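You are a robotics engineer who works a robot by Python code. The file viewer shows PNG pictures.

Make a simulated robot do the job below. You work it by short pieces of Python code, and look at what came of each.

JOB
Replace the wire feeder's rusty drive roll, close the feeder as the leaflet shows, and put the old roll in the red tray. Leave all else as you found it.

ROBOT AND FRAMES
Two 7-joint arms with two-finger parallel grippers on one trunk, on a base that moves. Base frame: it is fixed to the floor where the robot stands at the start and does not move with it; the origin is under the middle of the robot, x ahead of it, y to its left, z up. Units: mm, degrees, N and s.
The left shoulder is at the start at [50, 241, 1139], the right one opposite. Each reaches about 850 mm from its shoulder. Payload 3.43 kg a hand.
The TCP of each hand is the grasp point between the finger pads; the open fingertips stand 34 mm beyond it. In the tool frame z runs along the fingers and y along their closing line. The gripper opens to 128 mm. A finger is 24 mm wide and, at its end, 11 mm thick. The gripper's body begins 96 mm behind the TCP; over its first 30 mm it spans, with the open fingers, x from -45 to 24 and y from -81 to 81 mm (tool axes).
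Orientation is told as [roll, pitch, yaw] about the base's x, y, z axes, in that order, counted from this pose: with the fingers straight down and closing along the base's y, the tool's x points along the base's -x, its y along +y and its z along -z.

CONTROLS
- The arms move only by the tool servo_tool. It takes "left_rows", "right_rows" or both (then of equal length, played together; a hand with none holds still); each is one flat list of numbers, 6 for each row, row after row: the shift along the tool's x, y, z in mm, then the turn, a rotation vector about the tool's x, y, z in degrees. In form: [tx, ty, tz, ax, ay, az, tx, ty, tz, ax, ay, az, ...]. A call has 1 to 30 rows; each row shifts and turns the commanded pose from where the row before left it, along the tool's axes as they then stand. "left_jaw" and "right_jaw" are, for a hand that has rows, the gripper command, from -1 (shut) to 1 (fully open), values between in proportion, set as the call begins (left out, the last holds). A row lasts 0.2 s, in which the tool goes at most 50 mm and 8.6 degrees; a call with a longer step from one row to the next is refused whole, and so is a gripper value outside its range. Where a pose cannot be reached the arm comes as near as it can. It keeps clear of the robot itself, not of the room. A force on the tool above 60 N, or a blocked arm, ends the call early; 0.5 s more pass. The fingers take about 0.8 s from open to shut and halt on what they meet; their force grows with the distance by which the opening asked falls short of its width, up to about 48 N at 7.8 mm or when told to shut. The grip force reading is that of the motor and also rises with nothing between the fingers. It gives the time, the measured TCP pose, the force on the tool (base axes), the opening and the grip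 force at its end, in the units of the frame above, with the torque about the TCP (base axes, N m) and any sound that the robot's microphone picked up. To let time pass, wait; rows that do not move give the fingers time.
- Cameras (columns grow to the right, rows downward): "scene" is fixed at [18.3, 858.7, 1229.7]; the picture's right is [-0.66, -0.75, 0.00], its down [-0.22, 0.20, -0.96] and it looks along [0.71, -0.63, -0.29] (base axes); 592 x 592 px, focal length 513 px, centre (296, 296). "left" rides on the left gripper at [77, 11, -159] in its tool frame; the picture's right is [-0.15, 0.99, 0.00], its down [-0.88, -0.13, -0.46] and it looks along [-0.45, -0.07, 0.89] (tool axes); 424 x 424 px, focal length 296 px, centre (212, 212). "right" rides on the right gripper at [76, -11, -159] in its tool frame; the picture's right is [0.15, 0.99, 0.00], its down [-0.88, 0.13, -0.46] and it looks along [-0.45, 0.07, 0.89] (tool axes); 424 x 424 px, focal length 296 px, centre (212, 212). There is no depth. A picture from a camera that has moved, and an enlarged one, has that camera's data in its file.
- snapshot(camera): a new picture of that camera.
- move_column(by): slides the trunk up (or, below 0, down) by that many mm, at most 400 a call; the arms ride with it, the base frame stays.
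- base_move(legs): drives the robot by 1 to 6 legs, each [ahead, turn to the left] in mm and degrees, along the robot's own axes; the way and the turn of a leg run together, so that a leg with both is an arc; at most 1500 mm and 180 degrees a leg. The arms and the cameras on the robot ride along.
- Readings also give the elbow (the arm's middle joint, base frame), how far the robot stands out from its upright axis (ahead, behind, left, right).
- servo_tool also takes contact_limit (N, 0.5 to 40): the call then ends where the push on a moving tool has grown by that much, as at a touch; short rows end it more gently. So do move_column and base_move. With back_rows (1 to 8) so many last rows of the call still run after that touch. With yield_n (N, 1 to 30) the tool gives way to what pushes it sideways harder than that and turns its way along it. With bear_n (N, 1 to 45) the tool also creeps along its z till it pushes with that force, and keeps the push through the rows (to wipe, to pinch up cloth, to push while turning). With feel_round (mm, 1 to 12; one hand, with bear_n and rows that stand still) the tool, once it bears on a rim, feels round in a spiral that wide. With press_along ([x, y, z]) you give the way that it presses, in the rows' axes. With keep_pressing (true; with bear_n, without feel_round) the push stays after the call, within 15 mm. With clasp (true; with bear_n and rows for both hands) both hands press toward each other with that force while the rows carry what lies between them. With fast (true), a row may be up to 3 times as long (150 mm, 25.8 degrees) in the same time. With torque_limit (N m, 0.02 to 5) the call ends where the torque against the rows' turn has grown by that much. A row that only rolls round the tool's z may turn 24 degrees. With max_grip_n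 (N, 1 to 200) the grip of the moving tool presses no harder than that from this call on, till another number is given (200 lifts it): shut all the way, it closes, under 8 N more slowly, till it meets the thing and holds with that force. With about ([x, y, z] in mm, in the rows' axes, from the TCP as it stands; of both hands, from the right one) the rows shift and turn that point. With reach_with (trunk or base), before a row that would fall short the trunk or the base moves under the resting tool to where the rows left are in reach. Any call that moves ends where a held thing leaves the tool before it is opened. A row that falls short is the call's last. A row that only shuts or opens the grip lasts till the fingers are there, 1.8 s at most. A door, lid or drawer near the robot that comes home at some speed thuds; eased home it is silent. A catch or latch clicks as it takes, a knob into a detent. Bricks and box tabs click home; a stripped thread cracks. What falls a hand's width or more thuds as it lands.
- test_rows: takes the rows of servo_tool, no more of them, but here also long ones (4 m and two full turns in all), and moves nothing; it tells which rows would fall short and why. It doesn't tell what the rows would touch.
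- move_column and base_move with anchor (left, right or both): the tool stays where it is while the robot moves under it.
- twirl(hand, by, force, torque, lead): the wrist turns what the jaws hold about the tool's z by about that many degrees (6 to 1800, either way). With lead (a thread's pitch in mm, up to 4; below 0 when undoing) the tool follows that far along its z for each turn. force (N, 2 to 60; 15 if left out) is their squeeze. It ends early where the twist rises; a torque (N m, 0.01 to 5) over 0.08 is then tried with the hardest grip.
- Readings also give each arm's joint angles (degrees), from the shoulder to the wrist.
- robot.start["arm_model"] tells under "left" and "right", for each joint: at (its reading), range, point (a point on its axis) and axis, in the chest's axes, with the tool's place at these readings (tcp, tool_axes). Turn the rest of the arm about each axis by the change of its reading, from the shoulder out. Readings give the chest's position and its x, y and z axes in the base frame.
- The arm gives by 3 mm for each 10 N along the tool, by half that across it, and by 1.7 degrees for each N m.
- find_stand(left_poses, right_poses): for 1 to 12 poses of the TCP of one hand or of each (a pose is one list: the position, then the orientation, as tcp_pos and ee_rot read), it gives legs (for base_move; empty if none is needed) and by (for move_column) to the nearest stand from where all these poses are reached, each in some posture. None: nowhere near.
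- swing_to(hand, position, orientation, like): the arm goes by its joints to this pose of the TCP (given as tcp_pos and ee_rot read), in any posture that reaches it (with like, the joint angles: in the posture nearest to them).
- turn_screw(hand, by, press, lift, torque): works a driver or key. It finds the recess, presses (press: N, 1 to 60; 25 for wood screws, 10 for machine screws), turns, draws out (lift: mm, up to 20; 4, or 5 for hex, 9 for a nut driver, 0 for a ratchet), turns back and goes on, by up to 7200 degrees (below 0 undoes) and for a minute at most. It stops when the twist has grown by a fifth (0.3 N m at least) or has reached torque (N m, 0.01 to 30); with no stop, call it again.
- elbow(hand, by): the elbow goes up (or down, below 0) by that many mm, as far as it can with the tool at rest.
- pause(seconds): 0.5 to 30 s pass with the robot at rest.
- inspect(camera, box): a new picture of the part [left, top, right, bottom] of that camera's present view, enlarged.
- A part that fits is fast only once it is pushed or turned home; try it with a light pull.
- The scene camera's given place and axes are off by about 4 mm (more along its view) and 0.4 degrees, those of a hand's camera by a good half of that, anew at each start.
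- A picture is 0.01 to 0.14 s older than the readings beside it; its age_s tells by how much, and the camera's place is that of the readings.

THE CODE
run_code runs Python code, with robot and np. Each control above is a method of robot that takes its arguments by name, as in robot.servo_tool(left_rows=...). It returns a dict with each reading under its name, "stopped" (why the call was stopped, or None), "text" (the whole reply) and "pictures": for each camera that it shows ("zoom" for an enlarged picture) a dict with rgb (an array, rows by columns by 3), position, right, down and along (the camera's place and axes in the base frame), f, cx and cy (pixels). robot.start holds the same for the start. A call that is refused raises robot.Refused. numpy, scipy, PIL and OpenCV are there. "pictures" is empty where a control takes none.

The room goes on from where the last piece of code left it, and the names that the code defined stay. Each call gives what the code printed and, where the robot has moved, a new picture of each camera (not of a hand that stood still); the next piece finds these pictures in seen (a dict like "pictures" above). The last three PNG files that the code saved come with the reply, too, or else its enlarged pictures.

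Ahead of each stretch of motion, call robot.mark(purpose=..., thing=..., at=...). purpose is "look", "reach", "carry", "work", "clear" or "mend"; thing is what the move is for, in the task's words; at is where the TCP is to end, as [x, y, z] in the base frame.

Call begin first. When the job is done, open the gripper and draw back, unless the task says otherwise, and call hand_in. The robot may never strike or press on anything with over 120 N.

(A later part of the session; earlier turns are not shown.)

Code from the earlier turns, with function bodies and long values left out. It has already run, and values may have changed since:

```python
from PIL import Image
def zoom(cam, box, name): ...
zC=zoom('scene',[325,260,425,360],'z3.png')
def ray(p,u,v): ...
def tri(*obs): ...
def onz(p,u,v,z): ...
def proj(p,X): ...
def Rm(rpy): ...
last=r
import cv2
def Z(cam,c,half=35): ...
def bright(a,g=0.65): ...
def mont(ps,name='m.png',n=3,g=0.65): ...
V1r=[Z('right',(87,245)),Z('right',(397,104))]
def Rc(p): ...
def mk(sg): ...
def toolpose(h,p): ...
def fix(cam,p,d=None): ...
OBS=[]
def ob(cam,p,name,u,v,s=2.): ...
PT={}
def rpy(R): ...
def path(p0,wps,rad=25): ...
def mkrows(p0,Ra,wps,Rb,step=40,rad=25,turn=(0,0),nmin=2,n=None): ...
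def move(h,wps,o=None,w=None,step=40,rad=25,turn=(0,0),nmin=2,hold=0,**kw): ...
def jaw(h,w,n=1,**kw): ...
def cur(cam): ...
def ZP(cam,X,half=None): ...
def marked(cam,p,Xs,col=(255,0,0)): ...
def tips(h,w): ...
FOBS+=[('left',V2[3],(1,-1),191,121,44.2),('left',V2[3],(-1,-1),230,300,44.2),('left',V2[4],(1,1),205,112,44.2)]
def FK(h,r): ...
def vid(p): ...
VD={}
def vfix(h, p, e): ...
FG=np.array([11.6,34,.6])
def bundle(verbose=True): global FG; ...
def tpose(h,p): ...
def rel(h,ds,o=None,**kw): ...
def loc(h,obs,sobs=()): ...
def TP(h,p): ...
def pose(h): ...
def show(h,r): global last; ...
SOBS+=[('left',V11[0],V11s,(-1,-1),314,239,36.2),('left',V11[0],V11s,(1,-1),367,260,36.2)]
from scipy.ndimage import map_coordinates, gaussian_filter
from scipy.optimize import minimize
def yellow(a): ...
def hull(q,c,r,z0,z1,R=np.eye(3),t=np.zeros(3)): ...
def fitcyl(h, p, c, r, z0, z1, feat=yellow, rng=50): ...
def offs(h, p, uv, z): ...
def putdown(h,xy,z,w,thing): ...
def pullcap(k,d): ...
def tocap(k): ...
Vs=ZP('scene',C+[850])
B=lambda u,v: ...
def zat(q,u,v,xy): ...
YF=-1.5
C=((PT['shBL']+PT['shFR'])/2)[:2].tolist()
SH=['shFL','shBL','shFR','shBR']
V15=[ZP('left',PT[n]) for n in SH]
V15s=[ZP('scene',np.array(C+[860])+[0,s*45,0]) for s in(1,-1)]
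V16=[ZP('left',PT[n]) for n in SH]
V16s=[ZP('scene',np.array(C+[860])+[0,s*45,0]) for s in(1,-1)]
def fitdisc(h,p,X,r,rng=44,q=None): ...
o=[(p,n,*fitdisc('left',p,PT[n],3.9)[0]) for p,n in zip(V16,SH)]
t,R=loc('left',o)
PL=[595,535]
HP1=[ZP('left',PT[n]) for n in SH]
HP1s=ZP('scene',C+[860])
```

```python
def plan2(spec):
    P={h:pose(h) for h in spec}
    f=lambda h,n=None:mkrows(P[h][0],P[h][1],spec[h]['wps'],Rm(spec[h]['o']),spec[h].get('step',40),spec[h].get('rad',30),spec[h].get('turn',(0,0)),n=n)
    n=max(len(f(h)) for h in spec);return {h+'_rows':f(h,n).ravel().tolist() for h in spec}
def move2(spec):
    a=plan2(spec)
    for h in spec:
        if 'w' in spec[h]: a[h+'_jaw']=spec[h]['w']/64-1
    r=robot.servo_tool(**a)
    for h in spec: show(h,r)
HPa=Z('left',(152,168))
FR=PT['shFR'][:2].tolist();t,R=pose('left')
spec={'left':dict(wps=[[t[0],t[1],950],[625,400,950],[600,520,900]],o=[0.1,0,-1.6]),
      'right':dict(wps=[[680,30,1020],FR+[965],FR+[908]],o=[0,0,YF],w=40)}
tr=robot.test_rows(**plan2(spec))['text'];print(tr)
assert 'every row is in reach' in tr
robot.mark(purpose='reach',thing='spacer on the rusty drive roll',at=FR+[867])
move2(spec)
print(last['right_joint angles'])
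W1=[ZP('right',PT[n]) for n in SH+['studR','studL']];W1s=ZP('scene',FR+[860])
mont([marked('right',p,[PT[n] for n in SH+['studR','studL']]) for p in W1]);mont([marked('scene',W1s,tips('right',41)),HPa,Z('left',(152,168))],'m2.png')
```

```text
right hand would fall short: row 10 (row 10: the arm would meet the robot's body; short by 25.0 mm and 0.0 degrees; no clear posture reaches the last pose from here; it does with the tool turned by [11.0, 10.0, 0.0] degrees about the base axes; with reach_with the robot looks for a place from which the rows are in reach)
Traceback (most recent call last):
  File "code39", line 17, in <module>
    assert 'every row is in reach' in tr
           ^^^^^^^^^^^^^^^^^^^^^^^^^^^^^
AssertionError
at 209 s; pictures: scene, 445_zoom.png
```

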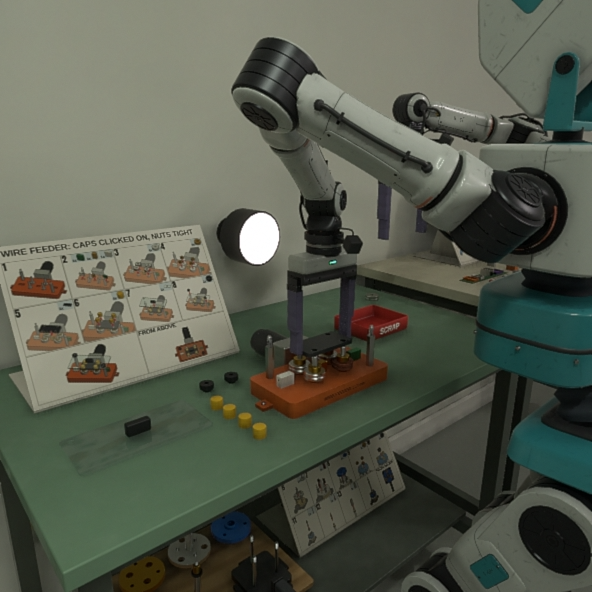

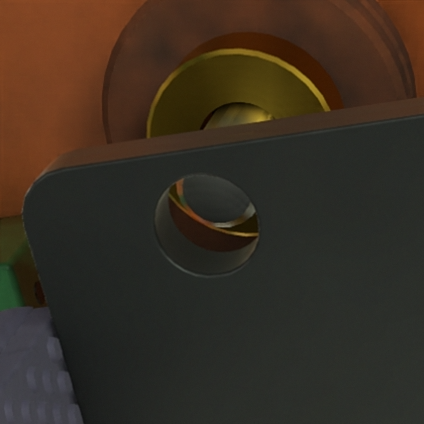

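```python
def tst(spec): return robot.test_rows(**plan2(spec))['text'][:420]
t,R=pose('left')
L=dict(wps=[[t[0],t[1],950],[625,400,950],[600,520,900]],o=[0.1,0,-1.6])
for o in ([0,0,-1.5],[0,0,25],[0,-13,-1.5],[0,-13,25],[0,-18,30]):
    for z in (908,853):
        print(o,z,tst({'left':L,'right':dict(wps=[[680,30,1020],FR+[965],FR+[z]],o=o)}))
for y in (100,130,160):
    print(y,tst({'left':L,'right':dict(wps=[[680,30,1020],[630,y,965],[630,y,853]],o=[0,0,0])}))
print(robot.find_stand(right_poses=[FR+[853,0,0,0],FR+[908,0,0,0],[942,-278,818,0,-13,0]])['text'])
for pt in (0,-8,-13,-18): print(pt,tst({'right':dict(wps=[[942,-278,900],[942,-278,818]],o=[0,pt,0])}))
```

```text
[0, 0, -1.5] 908 right hand would fall short: row 10 (row 10: the arm would meet the robot's body; short by 25.0 mm and 0.0 degrees; no clear posture reaches the last pose from here; it does with the tool turned by [11.0, 10.0, 0.0] degrees about the base axes; with reach_with the robot looks for a place from which the rows are in reach)
[0, 0, -1.5] 853 right hand would fall short: row 10 (row 10: the arm would meet the robot's body; short by 20.0 mm and 0.0 degrees; no clear posture reaches the last pose from here; it does with the tool turned by [22.0, 21.0, 0.0] degrees about the base axes; with reach_with the robot looks for a place from which the rows are in reach)
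[0, 0, 25] 908 right hand would fall short: row 10 (row 10: the arm would meet the robot's body; short by 24.0 mm and 2.0 degrees; no clear posture reaches the last pose from here; it does with the tool turned by [14.0, 6.0, 0.0] degrees about the base axes; with reach_with the robot looks for a place from which the rows are in reach)
[0, 0, 25] 853 right hand would fall short: row 10 (row 10: the arm would meet the robot's body; short by 20.0 mm and 1.0 degrees; no clear posture reaches the last pose from here; it does with the tool turned by [6.0, -14.0, 0.0] degrees about the base axes; with reach_with the robot looks for a place from which the rows are in reach)
[0, -13, -1.5] 908 right hand would fall short: row 10 (row 10: the arm would meet the robot's body; short by 28.0 mm and 1.0 degrees; no clear posture reaches the last pose from here; it does with the tool turned by [11.0, 10.0, 2.0] degrees about the base axes; with reach_with the robot looks for a place from which the rows are in reach)
[0, -13, -1.5] 853 right hand would fall short: row 10 (row 10: the arm would meet the robot's body; short by 26.0 mm and 1.0 degrees; no clear posture reaches the last pose from here; it does with the tool turned by [15.0, 0.0, 3.0] degrees about the base axes; with reach_with the robot looks for a place from which the rows are in reach)
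[0, -13, 25] 908 every row is in reach
[0, -13, 25] 853 every row is in reach
[0, -18, 30] 908 every row is in reach
[0, -18, 30] 853 every row is in reach
100 every row is in reach
130 every row is in reach
160 every row is in reach
legs: [[0.0, 15.0]]
by: 0.0
0 right hand would fall short: row 13 (row 13: joint 7 at its end (1 is at the shoulder); short by 21.0 mm and 0.0 degrees; another posture of the arm reaches the last pose; with reach_with the robot looks for a place from which the rows are in reach)
-8 every row is in reach
-13 every row is in reach
-18 every row is in reach
at 209 s; pictures: scene
```

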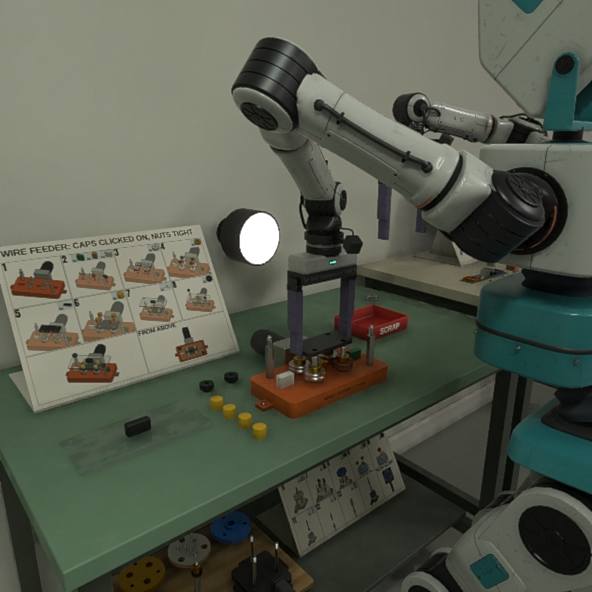

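```python
robot.mark(purpose='carry',thing='black plate',at=PL+[816])
t,R=pose('left')
move('left',[[t[0],t[1],952],[615,400,950],PL+[900],PL+[824]],[0.1,0,-1.6],rad=30)
HPb=[Z('left',(152,168)),Z('left',(262,210))]
putdown('left',PL,816,124,'black plate')
HPc=[Z('left',(152,168)),Z('left',(262,210))]
rel('left',[0,0,45],step=30)
robot.mark(purpose='reach',thing='spacer on the rusty drive roll',at=FR+[867])
move('left',[[598,500,935],FR+[945],FR+[906]],[0,0,YF],w=38,rad=30)
V17=[ZP('left',PT[n]) for n in SH];V17s=ZP('scene',FR+[845])
o=[(p,n,*fitdisc('left',p,PT[n],3.9)[0]) for p,n in zip(V17,SH)]
t,R=loc('left',o)
def marked2(h,p,Xs):
    return marked(h,vfix(h,p,VD[vid(p)]),Xs)
mont([marked2('left',p,[PT[n] for n in SH]) for p in V17]+[HPa,HPc[0]])
big=cv2.resize(bright(V17s['rgb'][180:460,100:460],.55),None,fx=3,fy=3,interpolation=cv2.INTER_CUBIC);Image.fromarray(big).save('m2.png')
```

```text
t=211.9 left pos [594.26 533.83 822.77] rpy [ 0.15 -0.03 -1.75] F [-0.3, 0.3, -0.8] T [-0.03, 0.01, 0.04] w 111.4 g 28.0 | stop:  []
t=213.5 left pos [594.88 535.33 816.03] rpy [ 0.19  0.02 -1.75] F [0.2, 0.9, 0.0] T [-0.03, 0.05, -0.01] w 111.4 g 28.1 | stop: stopped in row 6 (left hand): the force on the tool changed by as much as was asked; the commanded pose now li []
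t=214.2 left pos [594.18 534.03 815.4 ] rpy [ 0.15 -0.02 -1.74] F [-0.15, 0.09, 0.31] T [-0.01, -0.02, 0.0] w 123.5 g 0.1 | stop:  []
t=215.0 left pos [594.87 534.09 860.56] rpy [ 0.21 -0.12 -1.7 ] F [-1.0, -0.7, -0.4] T [-0.03, 0.01, 0.02] w 123.5 g 0.1 | stop:  []
t=218.3 left pos [632.03 190.33 906.8 ] rpy [-0.15 -0.02 -1.07] F [0.5, 0.0, 0.2] T [-0.05, -0.01, -0.02] w 37.7 g 0.2 | stop:  []
loc [632.04 189.33 907.54] [-0.12 -0.01 -1.07] delta [-0.29 -0.52  0.2  -0.01  0.01 -0.01] res [ 0.69 -0.22 -0.5  -0.11 -0.03  0.43 -0.34 -0.13]
at 218 s; pictures: scene, left, m.png, m2.png
```

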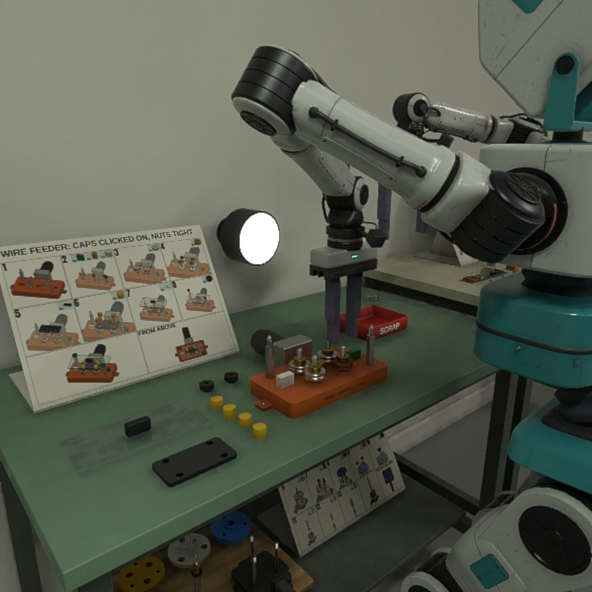

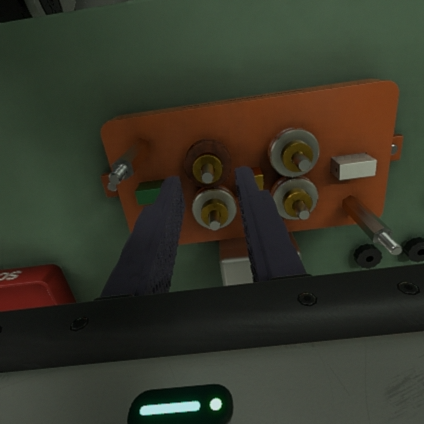

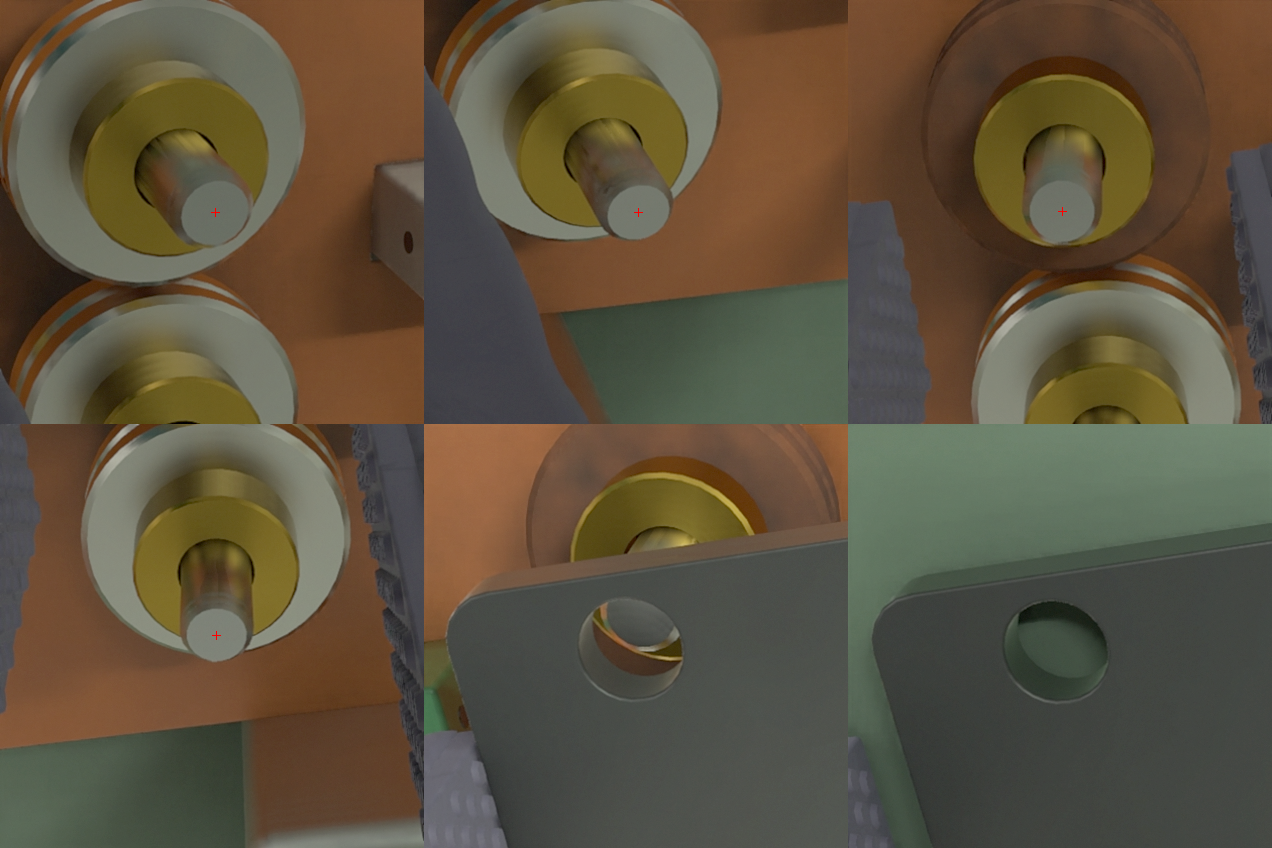

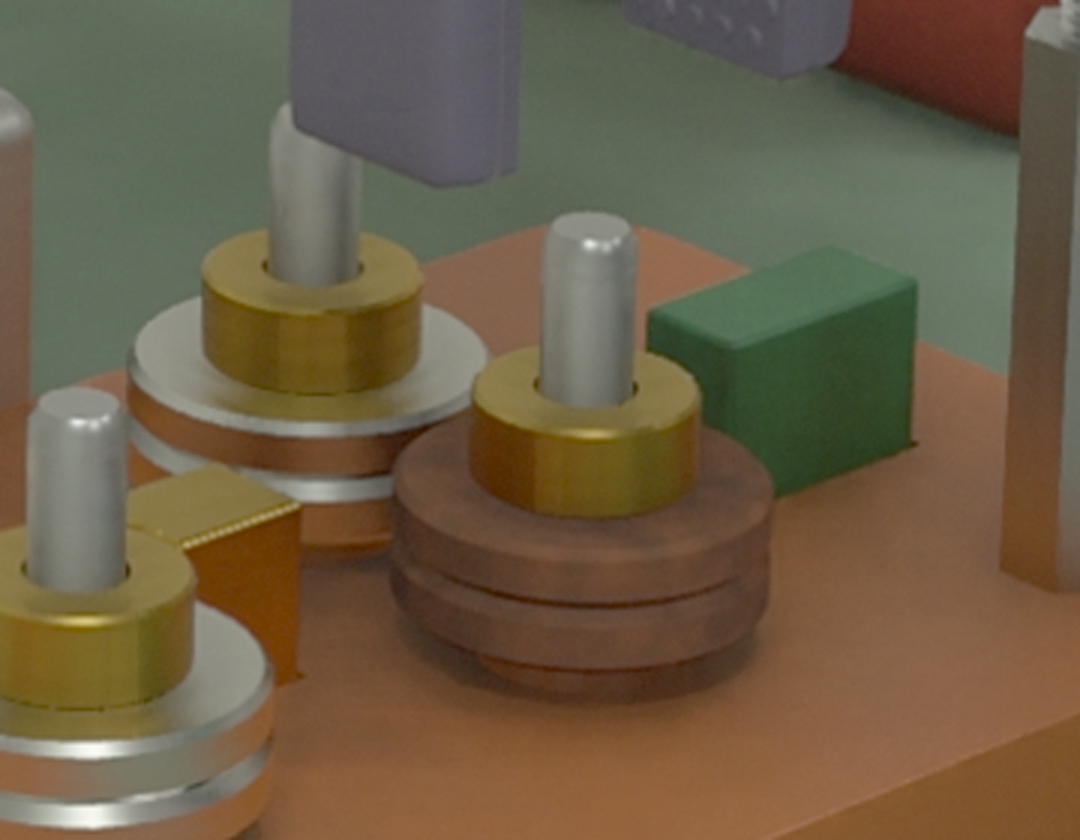

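```python
B2=lambda u,v:(100+u/3,180+v/3);qs=fix('scene',V17s)
print('spacer top',zat(qs,*B2(586,388),FR),'roll top',zat(qs,*B2(584,471),FR))
f=np.array(FR)+20*np.array([-.674,.739]);print('roll front: top',zat(qs,*B2(583,553),f),'bottom',zat(qs,*B2(582,668),f))
f=np.array(FR)+12*np.array([-.674,.739]);print('spacer front: top',zat(qs,*B2(585,430),f),'bottom',zat(qs,*B2(584,518),f))
zb=zat(qs,*B2(1066,565),PT['studR'])[2];print('base top',zb)
g=onz(qs,*B2(911,446),zb);zg=zat(qs,*B2(917,283),g)[2];print('green',g,zg,[onz(qs,*B2(*uv),zg)-(C+[0]) for uv in[(647,310),(733,345),(917,283)]])
g=onz(qs,*B2(299,676),zb);zg=zat(qs,*B2(300,503),g)[2];print('mid',g,zg,[onz(qs,*B2(*uv),zg)-(C+[0]) for uv in[(215,463),(300,503),(183,546)]])
L=dict(wps=[[630,188,950],[625,420,950]],o=[0.1,0,-1.6])
for o_ in ([0,-13,25],[0,-15,30],[0,-18,30],[0,-15,35]):
    for dy in (0,8,16):
        print(o_,dy,[tst({'left':L,'right':dict(wps=[[680,30,1020],[FR[0]-7,FR[1]-4+dy,950],[FR[0]-7,FR[1]-4+dy,z]],o=o_)})[:14] for z in(949,900,853)])
```

```text
spacer top [629.79 187.8  840.62] roll top [629.71 187.73 831.21]
roll front: top [616.07 202.36 830.91] bottom [615.83 202.14 818.01]
spacer front: top [621.65 196.62 841.11] bottom [621.48 196.47 831.24]
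base top 811.1762516727997
green [641.22 121.86 811.18] 830.6554575025909 [array([  4.17, -73.07, 830.66]), array([ -8.55, -73.03, 830.66]), array([ -10.13, -101.21,  830.66])]
mid [643.77 215.16 811.18] 830.8356713436882 [array([  5.59,  -8.23, 830.84]), array([ -7.46,  -7.77, 830.84]), array([ -7.16,   8.95, 830.84])]
[0, -13, 25] 0 ['every row is i', 'every row is i', 'every row is i']
[0, -13, 25] 8 ['every row is i', 'every row is i', 'every row is i']
[0, -13, 25] 16 ['right hand wou', 'right hand wou', 'right hand wou']
[0, -15, 30] 0 ['every row is i', 'every row is i', 'every row is i']
[0, -15, 30] 8 ['every row is i', 'every row is i', 'every row is i']
[0, -15, 30] 16 ['every row is i', 'every row is i', 'right hand wou']
[0, -18, 30] 0 ['every row is i', 'every row is i', 'every row is i']
[0, -18, 30] 8 ['every row is i', 'every row is i', 'every row is i']
[0, -18, 30] 16 ['every row is i', 'every row is i', 'every row is i']
[0, -15, 35] 0 ['every row is i', 'every row is i', 'every row is i']
[0, -15, 35] 8 ['every row is i', 'every row is i', 'every row is i']
[0, -15, 35] 16 ['every row is i', 'every row is i', 'every row is i']
at 218 s; pictures: scene
```

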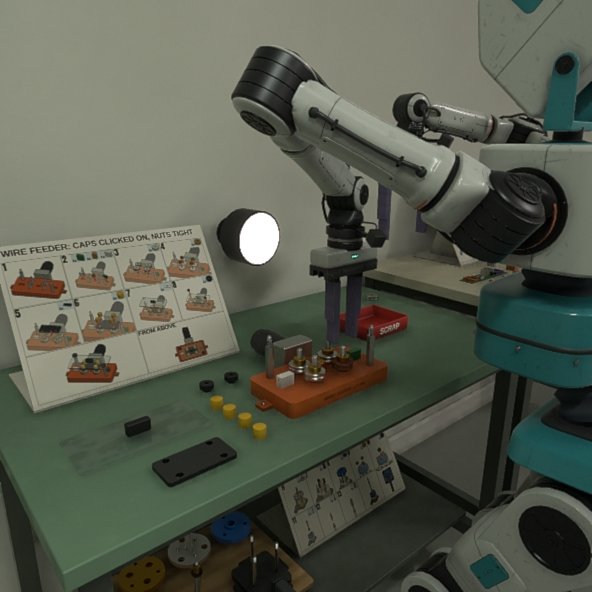

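```python
rel('left',np.array(FR+[867.3])-t,w=34,step=16)
V18=[ZP('left',PT[n]) for n in SH];o=[(p,n,*fitdisc('left',p,PT[n],3.9)[0]) for p,n in zip(V18,SH)]
t,R=loc('left',[x for x in o if x[1]!='shBL'])
assert np.linalg.norm(t[:2]-FR)<1.5 and abs(t[2]-867.3)<1.5
jaw('left',0,max_grip_n=30)
HS0=[Z('left',(208,192)),ZP('scene',FR+[845])]
robot.mark(purpose='carry',thing='spacer',at=[625,420,950])
rel('left',[0,0,33],step=10,contact_limit=8)
HS1=[Z('left',(208,192)),ZP('scene',FR+[845])]
mont(HS0+HS1,n=2)
```

```text
t=219.4 left pos [629.05 188.65 867.47] rpy [-0.22 -0.05 -1.  ] F [0.0, -0.5, -0.1] T [-0.01, 0.0, 0.03] w 33.5 g 0.1 | stop:  []
loc [628.87 188.42 868.31] [-0.18 -0.04 -1.06] delta [ 0.59  0.34  1.03 -0.01 -0.01  0.02] res [ 0.07 -0.49  0.08  0.3  -0.09  0.39]
t=220.3 left pos [629.04 188.64 867.49] rpy [-0.22 -0.09 -1.  ] F [-0.19, -0.29, 0.1] T [0.01, 0.01, -0.02] w 23.0 g 28.2 | stop:  []
t=222.1 left pos [629.18 188.02 899.73] rpy [-0.22 -0.05 -0.99] F [-0.8, -0.4, 0.5] T [0.03, 0.03, 0.02] w 23.0 g 27.6 | stop:  []
at 222 s; pictures: scene, left, m.png
```

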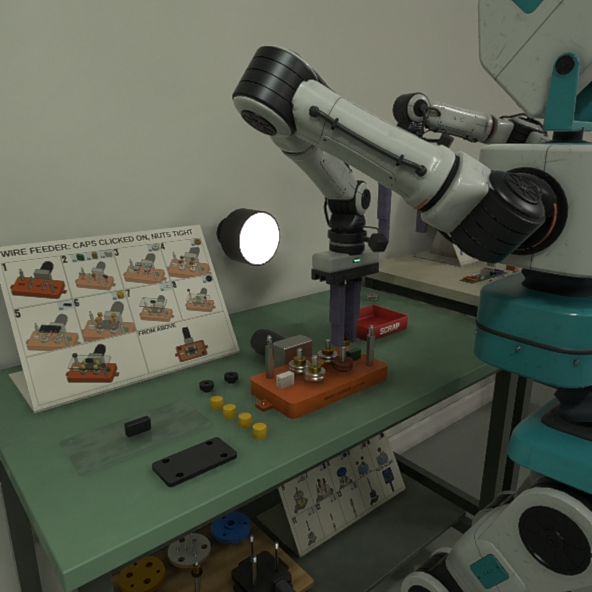

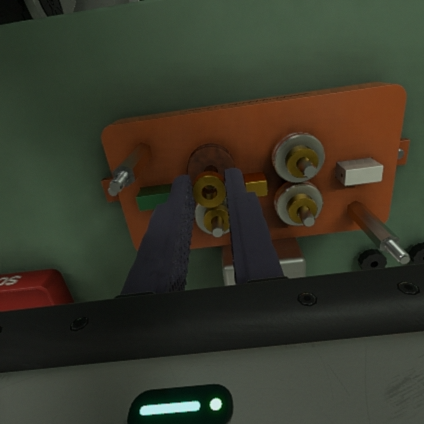

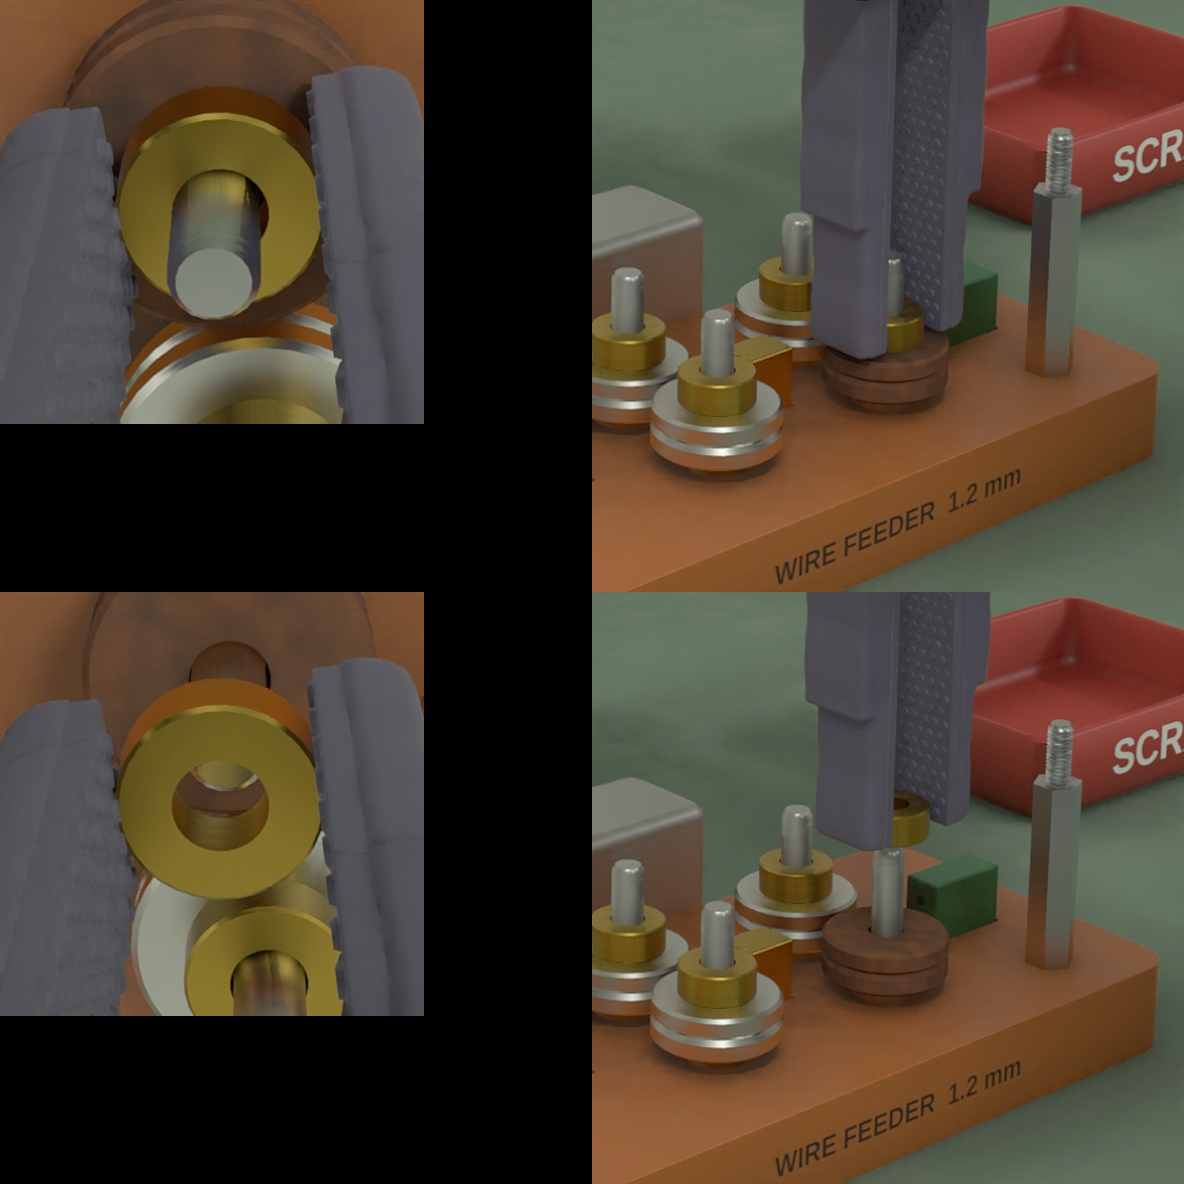

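```python
OR=[0,-15,30];U=np.array([np.cos(np.radians(30)),np.sin(np.radians(30)),0])
def tcp_for(tip,o): return np.array(tip,float)-34*Rm(o)[:,2]
hv=tcp_for(np.array(FR+[878])-U,OR);gp=tcp_for(np.array(FR+[821.5])-U,OR);print(hv,gp)
t,R=pose('left')
spec={'left':dict(wps=[[t[0],t[1],935],[620,470,935]],o=[0,0,-1.5]),
      'right':dict(wps=[[680,30,1020],[hv[0],hv[1],968],hv],o=OR,w=50)}
tr=robot.test_rows(**plan2(spec))['text'];print(tr)
assert 'every row is in reach' in tr
robot.mark(purpose='reach',thing='rusty drive roll',at=gp.round(1).tolist())
move2(spec)
print(last['right_joint angles'])
W1=[ZP('right',PT[n]) for n in SH+['studR','studL']];W1s=ZP('scene',FR+[860])
mont([marked('right',p,[PT[n] for n in SH+['studR','studL']]) for p in W1]);mont([marked('scene',W1s,tips('right',51))],'m2.png')
```

```text
[621.4  182.99 910.84] [621.4  182.99 854.34]
every row is in reach
t=225.0 left pos [622.52 469.2  935.74] rpy [ 0.11  0.22 -1.51] F [-0.5, 1.0, -0.5] T [-0.02, 0.01, 0.04] w 23.0 g 27.8 | stop:  []
t=225.0 right pos [621.81 181.25 908.45] rpy [ -0.19 -15.11  30.25] F [1.0, 0.3, -0.3] T [0.03, -0.02, 0.0] w 50.0 g 0.0 | stop:  []
[100.1, -14.8, -98.0, 91.3, -95.4, 75.9, -102.0]
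at 225 s; pictures: scene, right, left, m.png, m2.png
```

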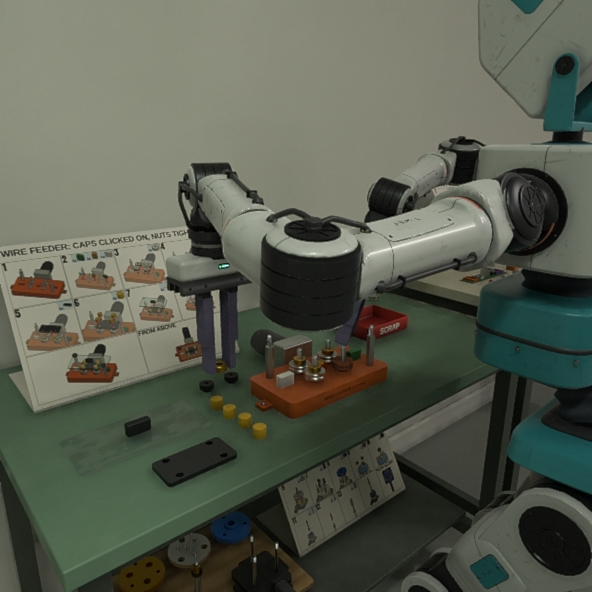

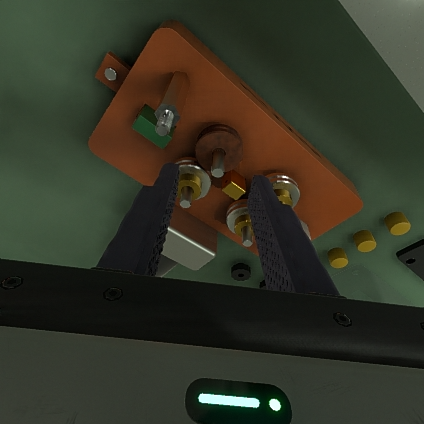

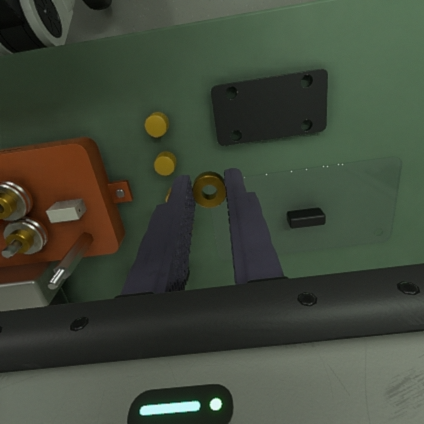

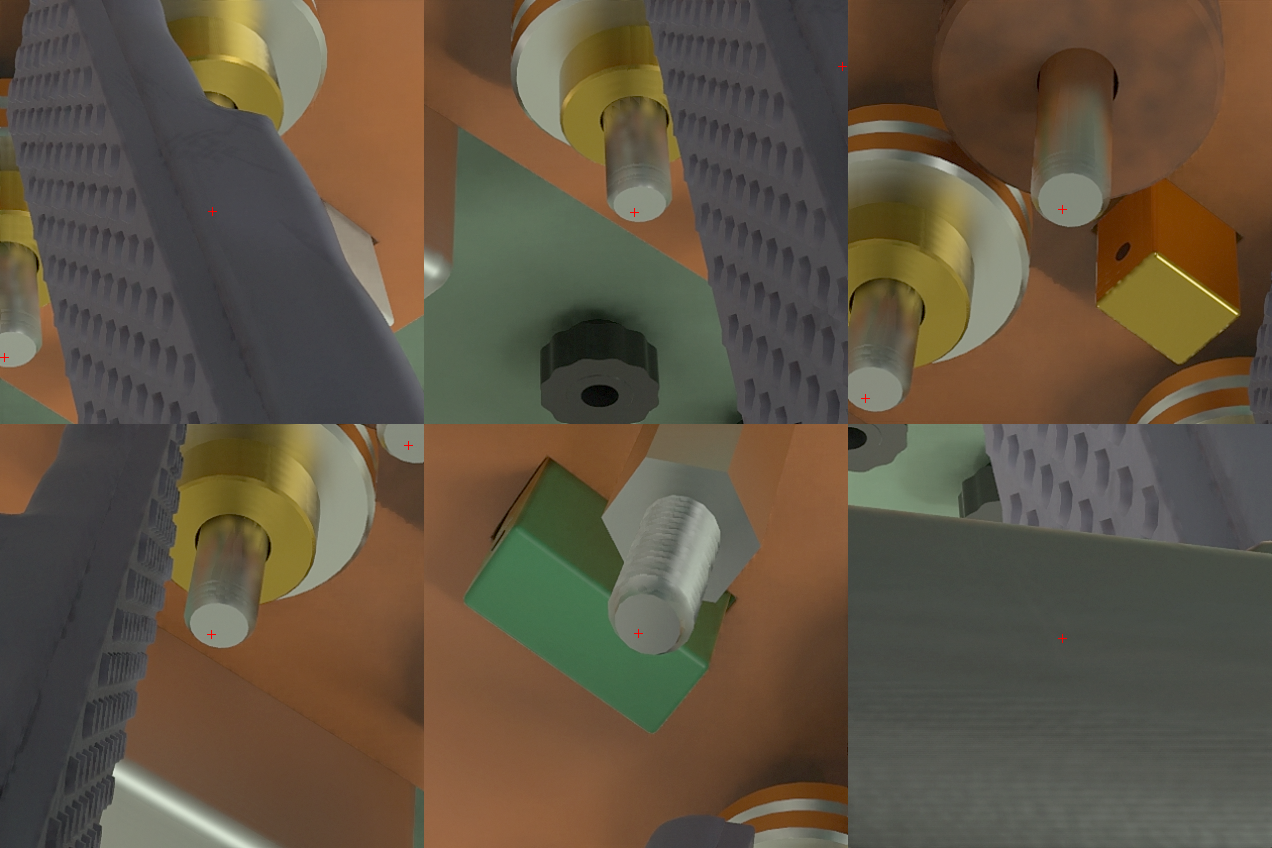

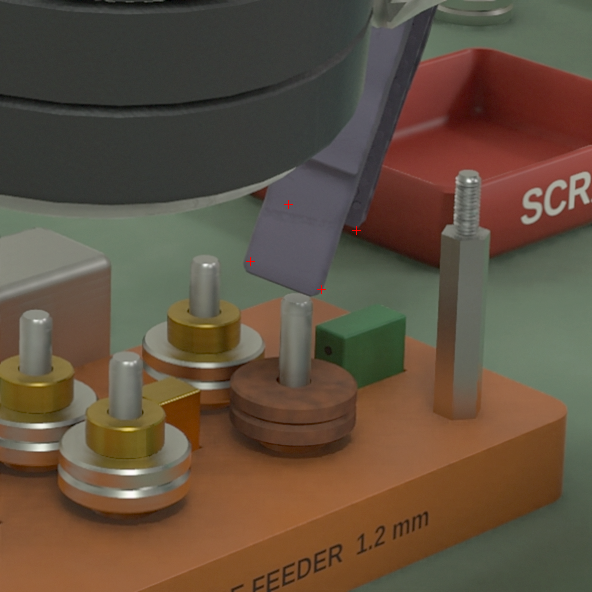

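```python
W1+=[ZP('right',PT['screwR']),Z('right',(175,180)),Z('right',(253,192))]
tt,RR=toolpose('right',W1[0]);tp=[tt+RR@[sx*FG[0],sy*(25+FG[2]),34] for sx in(1,-1) for sy in(1,-1)]
mont([marked('right',p,[PT['screwR']]+tp) for p in W1[6:]])
print([(n,fitdisc('right',W1[i],PT[n],r_)) for i,n,r_ in[(1,'shBL',3.9),(2,'shFR',3.9),(3,'shBR',3.9),(4,'studR',3.05)]])
print(last['left_joint angles'],last['left_elbow'],last['right_elbow'])
```

```text
[('shBL', (array([215.62, 203.43]), np.float64(0.26092457140082626))), ('shFR', (array([222.39, 199.97]), np.float64(0.29301183785925594))), ('shBR', (array([219.5 , 200.72]), np.float64(0.29144876600142333))), ('studR', (array([222.49, 200.57]), np.float64(0.11860102234396269)))]
[-23.0, 84.8, 32.4, 113.0, 89.2, -100.7, 18.6] [339.4, 553.9, 1118.6] [627.9, -138.4, 1189.3]
at 225 s; pictures: m.png
```

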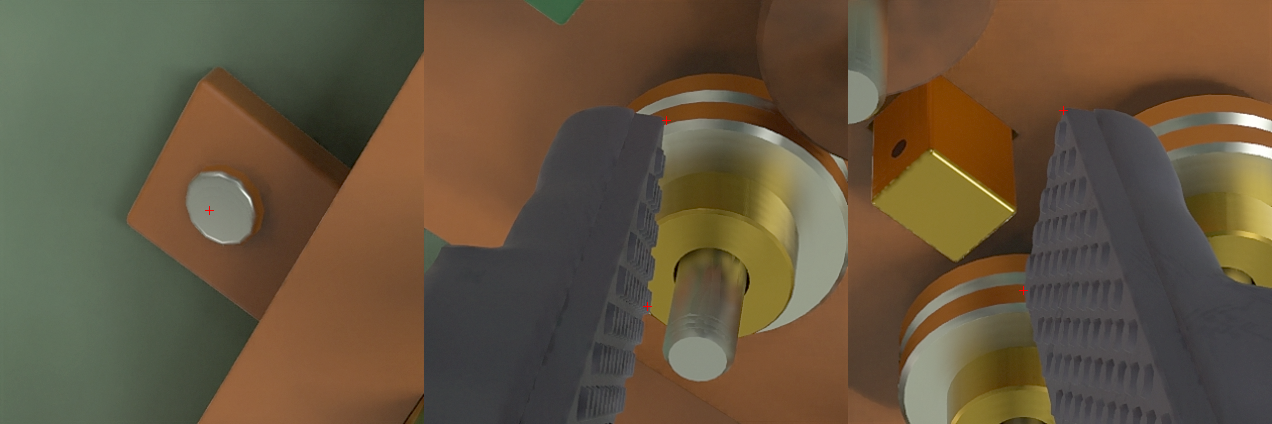

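```python
for p,n,u,v in [(W1[1],'shBL',215.6,203.4),(W1[2],'shFR',222.4,200),(W1[3],'shBR',219.5,200.7),(W1[4],'studR',222.8,200.6),(W1[6],'screwR',220,208)]: ob('right',p,n,u,v)
for p,n in zip(V17,SH): ob('left',p,n,*fitdisc('left',p,PT[n],3.9)[0])
FOBS+=[('right',W1[7],(1,-1),239,119,50.),('right',W1[8],(1,1),218,110,50.),('right',W1[8],(-1,1),178,291,50.)]
SOBS+=[('right',W1[0],W1s,(1,-1),357,227,50.)]
bundle(False)
FR=PT['shFR'][:2].tolist();C=np.mean([PT[n] for n in SH],axis=0)[:2].tolist()
t,R=tpose('right',W1[0]);tip=t+34*R[:,2];print('tip',tip,rpy(R),'to go',np.array(FR+[821.5])-U-tip)
```

```text
left [ 2.81 -1.61 -1.34  0.14 -0.11 -0.07 -0.04] [0.3  0.35 0.61 0.08 0.08 0.07 0.18]
right [-1.4  -0.86 -1.06 -0.02 -0.27  0.02 -0.04] [0.52 0.51 0.69 0.13 0.14 0.07 0.19]
scene [ 2.43 -1.75  3.43  0.18  0.21 -0.34  0.01] [2.04 2.74 2.92 0.16 0.12 0.11 0.19]
finger [11.61 34.01  0.72] cost 33.17614011426388
capBL [672.91 258.54 866.28] [0.35 0.34 0.61]
capBR [670.73 186.91 866.63] [0.44 0.42 0.76]
capFL [631.4  259.75 866.1 ] [0.36 0.35 0.63]
capFR [629.32 187.98 866.73] [0.39 0.39 0.66]
new [ 948.95 -278.58  795.31] [2.34 2.11 2.45]
screwL [655.04 359.76 791.39] [0.39 0.42 0.66]
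screwR [648.    86.12 790.85] [0.53 0.51 1.04]
shBL [673.06 258.6  858.61] [0.37 0.34 0.55]
shBR [671.26 186.77 858.54] [0.39 0.36 0.56]
shFL [631.54 259.65 858.62] [0.34 0.33 0.54]
shFR [629.71 187.89 858.57] [0.35 0.35 0.54]
studL [693.65 313.84 892.5 ] [0.35 0.36 0.52]
studR [608.88 132.55 892.55] [0.37 0.38 0.54]
[ 357.4  324.4 1211.5] [-0.35  0.62  0.47  0.04 -0.    0.03]
[ 641.1  328.5 1211.8] [-1.01  0.21  0.04  0.03  0.   -0.05]
[ 353.9 -103.8 1217.4] [-0.14  0.32  0.04  0.01  0.    0.01]
[ 639.9 -100.5 1216.9] [-0.13  0.08  0.06  0.    0.    0.01]
[ 708.9  390.  1106. ] [-0.84  0.24 -0.53  0.04 -0.01 -0.02]
[ 706.5  389.7 1075. ] [-0.59 -0.08  0.49 -0.02  0.06  0.03]
[ 679.4  238.  1079.7] [ 0.55  0.1  -1.56  0.02 -0.01 -0.04]
[728.8 284.  981.3] [ 0.67 -0.12 -0.37 -0.02 -0.06 -0.02]
[ 539.9  168.8 1089. ] [-0.62 -0.28 -0.07  0.   -0.02  0.03]
[ 639.9  145.7 1103.2] [ 0.41  0.39 -0.3  -0.   -0.    0.02]
[ 556.5  272.6 1070. ] [ 0.88  0.32 -0.78 -0.01 -0.01  0.01]
[ 593.4  200.9 1064.9] [-0.71  0.13 -0.71  0.03  0.1   0.03]
[ 551.5  199.  1067.6] [ 0.63 -0.15  1.19 -0.04 -0.04  0.  ]
[ 597.5  269.7 1069.7] [ 0.82 -0.02  0.03 -0.02 -0.01  0.04]
[ 576.7  236.2 1065.9] [ 0.41 -0.44  0.67  0.    0.    0.01]
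[ 526.7  115.  1041.8] [ 0.43 -0.55  1.44 -0.01 -0.03 -0.04]
[ 555.8  202.3 1066.5] [-0.34 -0.53 -0.25  0.    0.01 -0.03]
tip [629.34 185.58 876.57] [ -0.31 -15.11  30.33] to go [ -0.5    1.81 -55.07]
at 225 s; pictures: none, as the robot has not moved
```

```python
RAD={'shFL':3.9,'shBL':3.9,'shFR':3.9,'shBR':3.9,'studR':3.05,'studL':3.05}
def autoloc(h,names,name='m.png',extra=(),thr=.1):
    ps=[ZP(h,PT[n]) for n in names];o=[]
    for p,n in zip(ps,names):
        uv,s=fitdisc(h,p,PT[n],RAD[n]);print(n,uv,round(s,2),end='; ')
        if s>thr:o.append((p,n,*uv))
    print();t,R=loc(h,o)
    global RES;RES=max(np.linalg.norm(proj(TP(h,p),PT[n])-[u,v]) for p,n,u,v in o)
    mont([marked2(h,p,[PT[n] for n in RAD]) for p in ps]+list(extra),name)
    return t,R,ps
goal=np.array(FR+[821.3])-U
rel('right',goal+[0,0,18]-tip,w=48,step=18)
t,R,W2=autoloc('right',['shFR','shBR','studR']);tip=t+34*R[:,2];print('tip',tip,'to go',goal-tip)
assert RES<4 and np.linalg.norm((goal-tip)[:2])<2
d=goal-tip
rel('right',[[d[0],d[1],-5],d],step=6,contact_limit=4)
t,R,W3=autoloc('right',['shFR','shBR','studR'],extra=[ZP('scene',FR+[845])]);tip=t+34*R[:,2];print('tip',tip,'to go',goal-tip)
```

```text
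t=225.9 right pos [621.24 183.14 872.31] rpy [ -0.21 -15.09  30.21] F [0.3, -0.2, -0.2] T [0.0, 0.01, -0.03] w 46.9 g 0.1 | stop:  []
shFR [213.3  193.53] 0.29; shBR [213.32 194.63] 0.28; studR [219.75 182.7 ] 0.18; 
loc [621.6  183.56 873.73] [ -0.26 -15.09  30.2 ] delta [ 1.17  0.57  1.85  0.02 -0.03 -0.01] res [-0.09  0.51 -0.14  0.48  0.1  -0.4 ]
tip [629.33 187.88 840.9 ] to go [ -0.49  -0.49 -19.6 ]
t=227.4 right pos [619.6  184.26 852.98] rpy [ -0.14 -15.13  30.25] F [-1.7, -0.5, -0.3] T [-0.02, 0.02, -0.02] w 46.9 g 0.0 | stop:  []
shFR [214.95 211.83] 0.29; shBR [220.79 211.6 ] 0.26; studR [227.08 213.77] 0.1; 
loc [619.98 184.02 853.87] [ -0.17 -15.15  30.3 ] delta [-0.35 -0.89  1.05  0.03 -0.01 -0.01] res [ 0.62  0.43 -0.41  0.13 -0.23 -0.36]
tip [627.7  188.41 821.05] to go [ 1.14 -1.02  0.25]
at 227 s; pictures: scene, right, m.png
```

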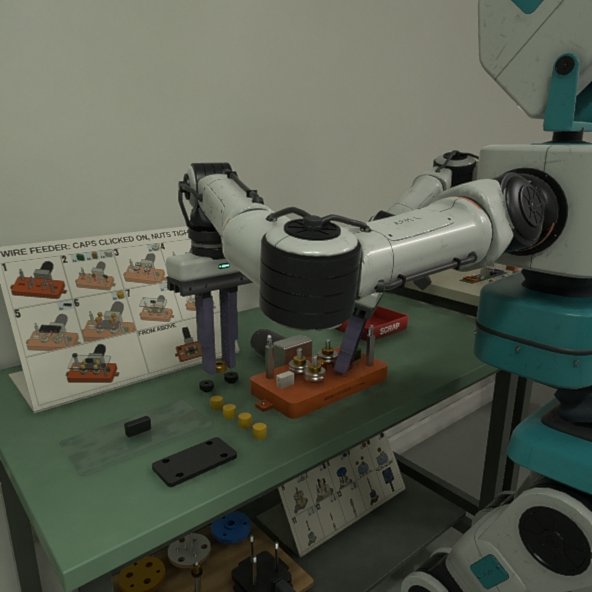

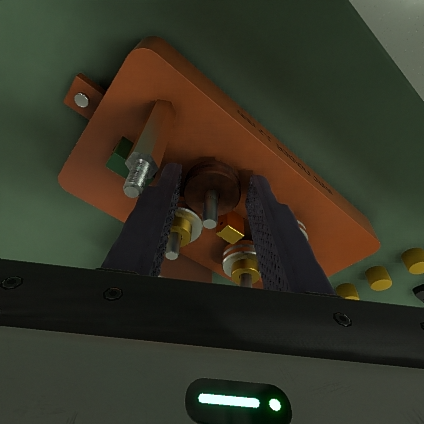

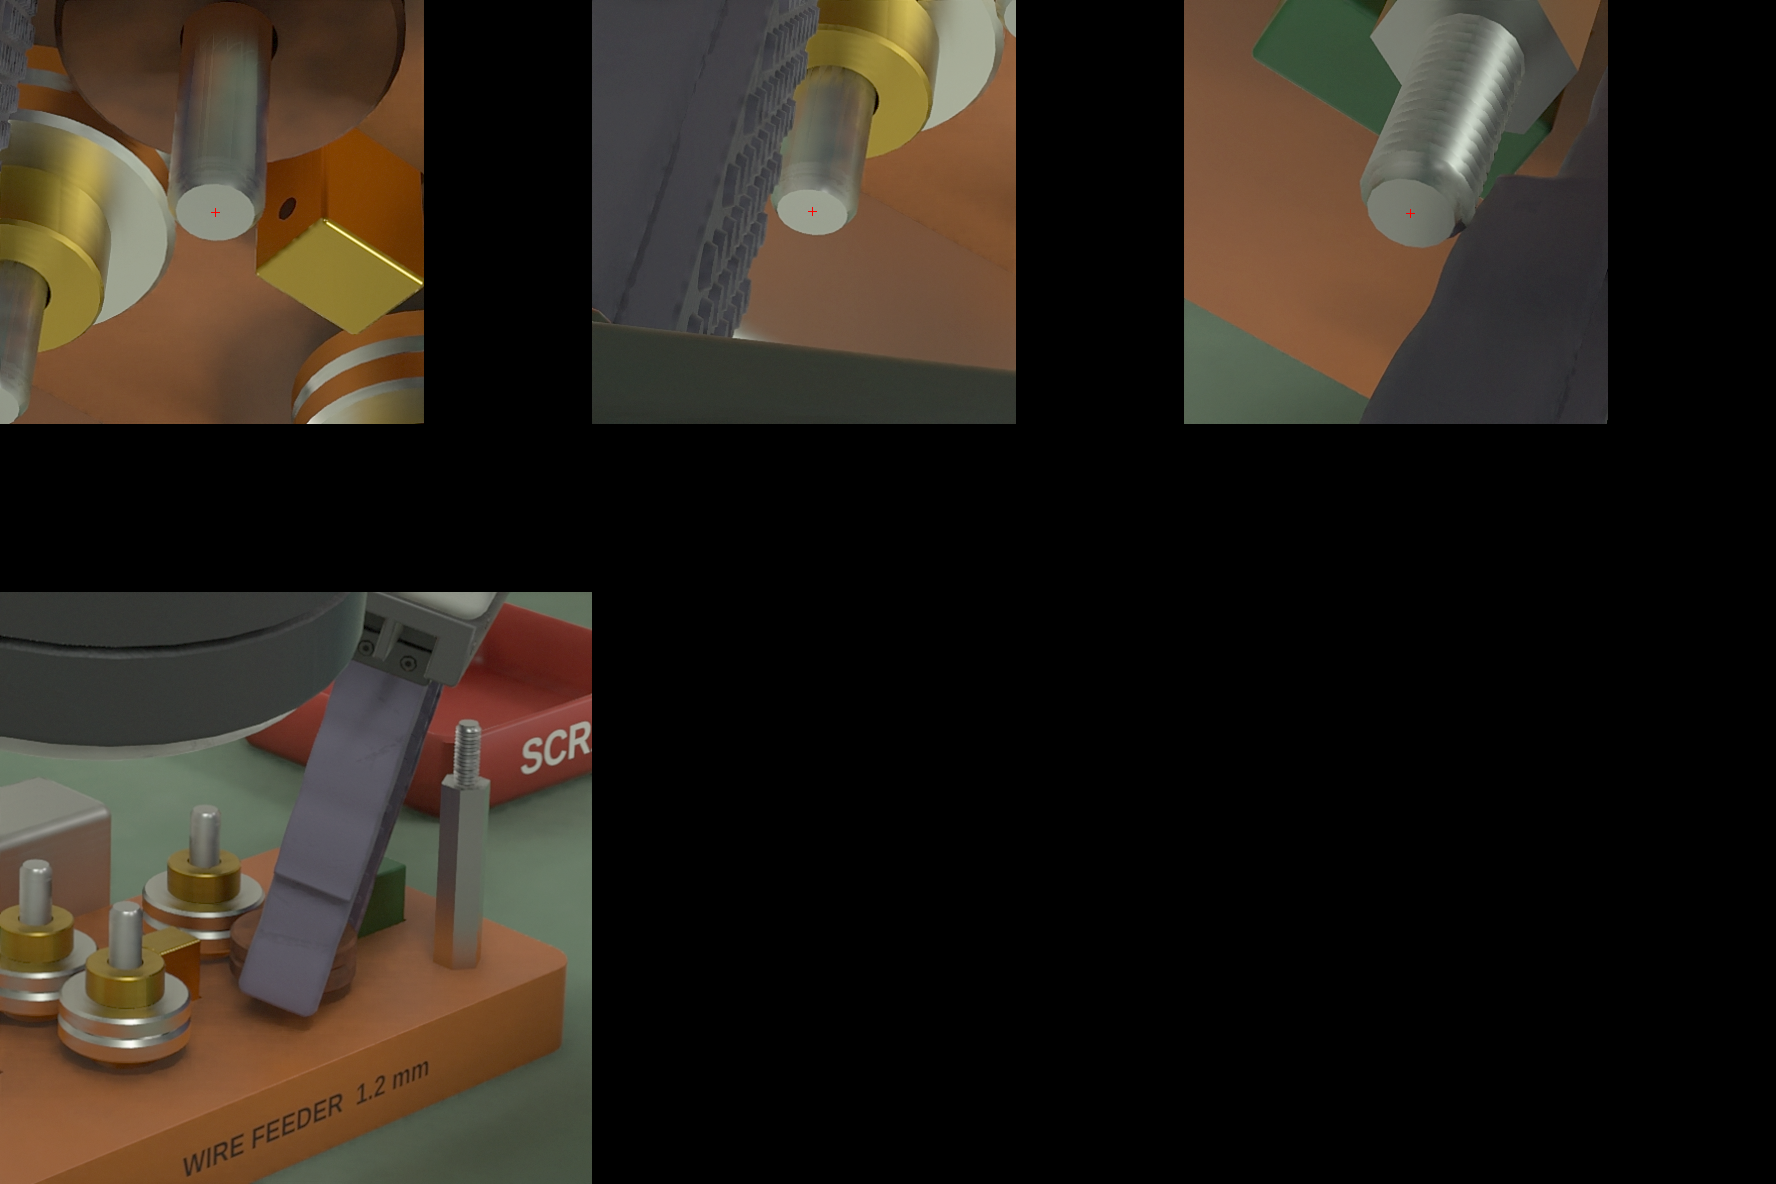

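```python
rel('right',[0.6,-0.9,0],w=0,nmin=2,hold=3,max_grip_n=35)
HR0=Z('right',(212,185))
t,R,W4=autoloc('right',['shFR','shBR','studR'],thr=.08);ROLL_GRIP=(t,R);print('tip',t+34*R[:,2])
qr=fix('right',V1r[0]);qr=dict(qr,f=295.5,cx=212,cy=212);qs=fix('scene',zC)
cs=[tri((qr,249,222),(qs,56,331)),tri((qr,154,207),(qs,287,266)),tri((qr,163,128),(qs,492,329))];print(cs)
TR=((cs[0][0]+cs[2][0])/2)[:2].tolist();print(TR)
assert 37<last['right_width']<41
robot.mark(purpose='carry',thing='rusty drive roll',at=[TR[0]-9,TR[1],822])
rel('right',[0,0,48],step=10,contact_limit=10)
HR1=Z('right',(212,185));mont([HR0,HR1,ZP('scene',FR+[845])])
```

```text
t=229.2 right pos [620.31 182.66 852.62] rpy [ -0.12 -15.09  30.25] F [-0.3, -0.49, -0.12] T [0.01, -0.02, 0.01] w 36.6 g 28.6 | stop:  []
shFR [216.01 201.55] 0.29; shBR [259.13 241.05] 0.04; studR [221.29 197.75] 0.25; 
loc [620.74 182.94 853.69] [ -0.2  -15.1   30.34] delta [ 0.28 -0.28  1.36  0.03 -0.01 -0.  ] res [ 0.23  0.78 -0.2  -0.43]
tip [628.44 187.31 820.86]
[(array([847.7 , -14.07, 816.45]), [0.5, 0.5]), (array([ 845.89, -160.97,  814.13]), [0.2, 0.2]), (array([ 727.55, -154.9 ,  816.47]), [2.2, 2.2])]
[787.6279812129128, -84.48717149816285]
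Traceback (most recent call last):
  File "code48", line 8, in <module>
    assert 37<last['right_width']<41
           ^^^^^^^^^^^^^^^^^^^^^^^^^
AssertionError
at 229 s; pictures: scene, right, m.png
```

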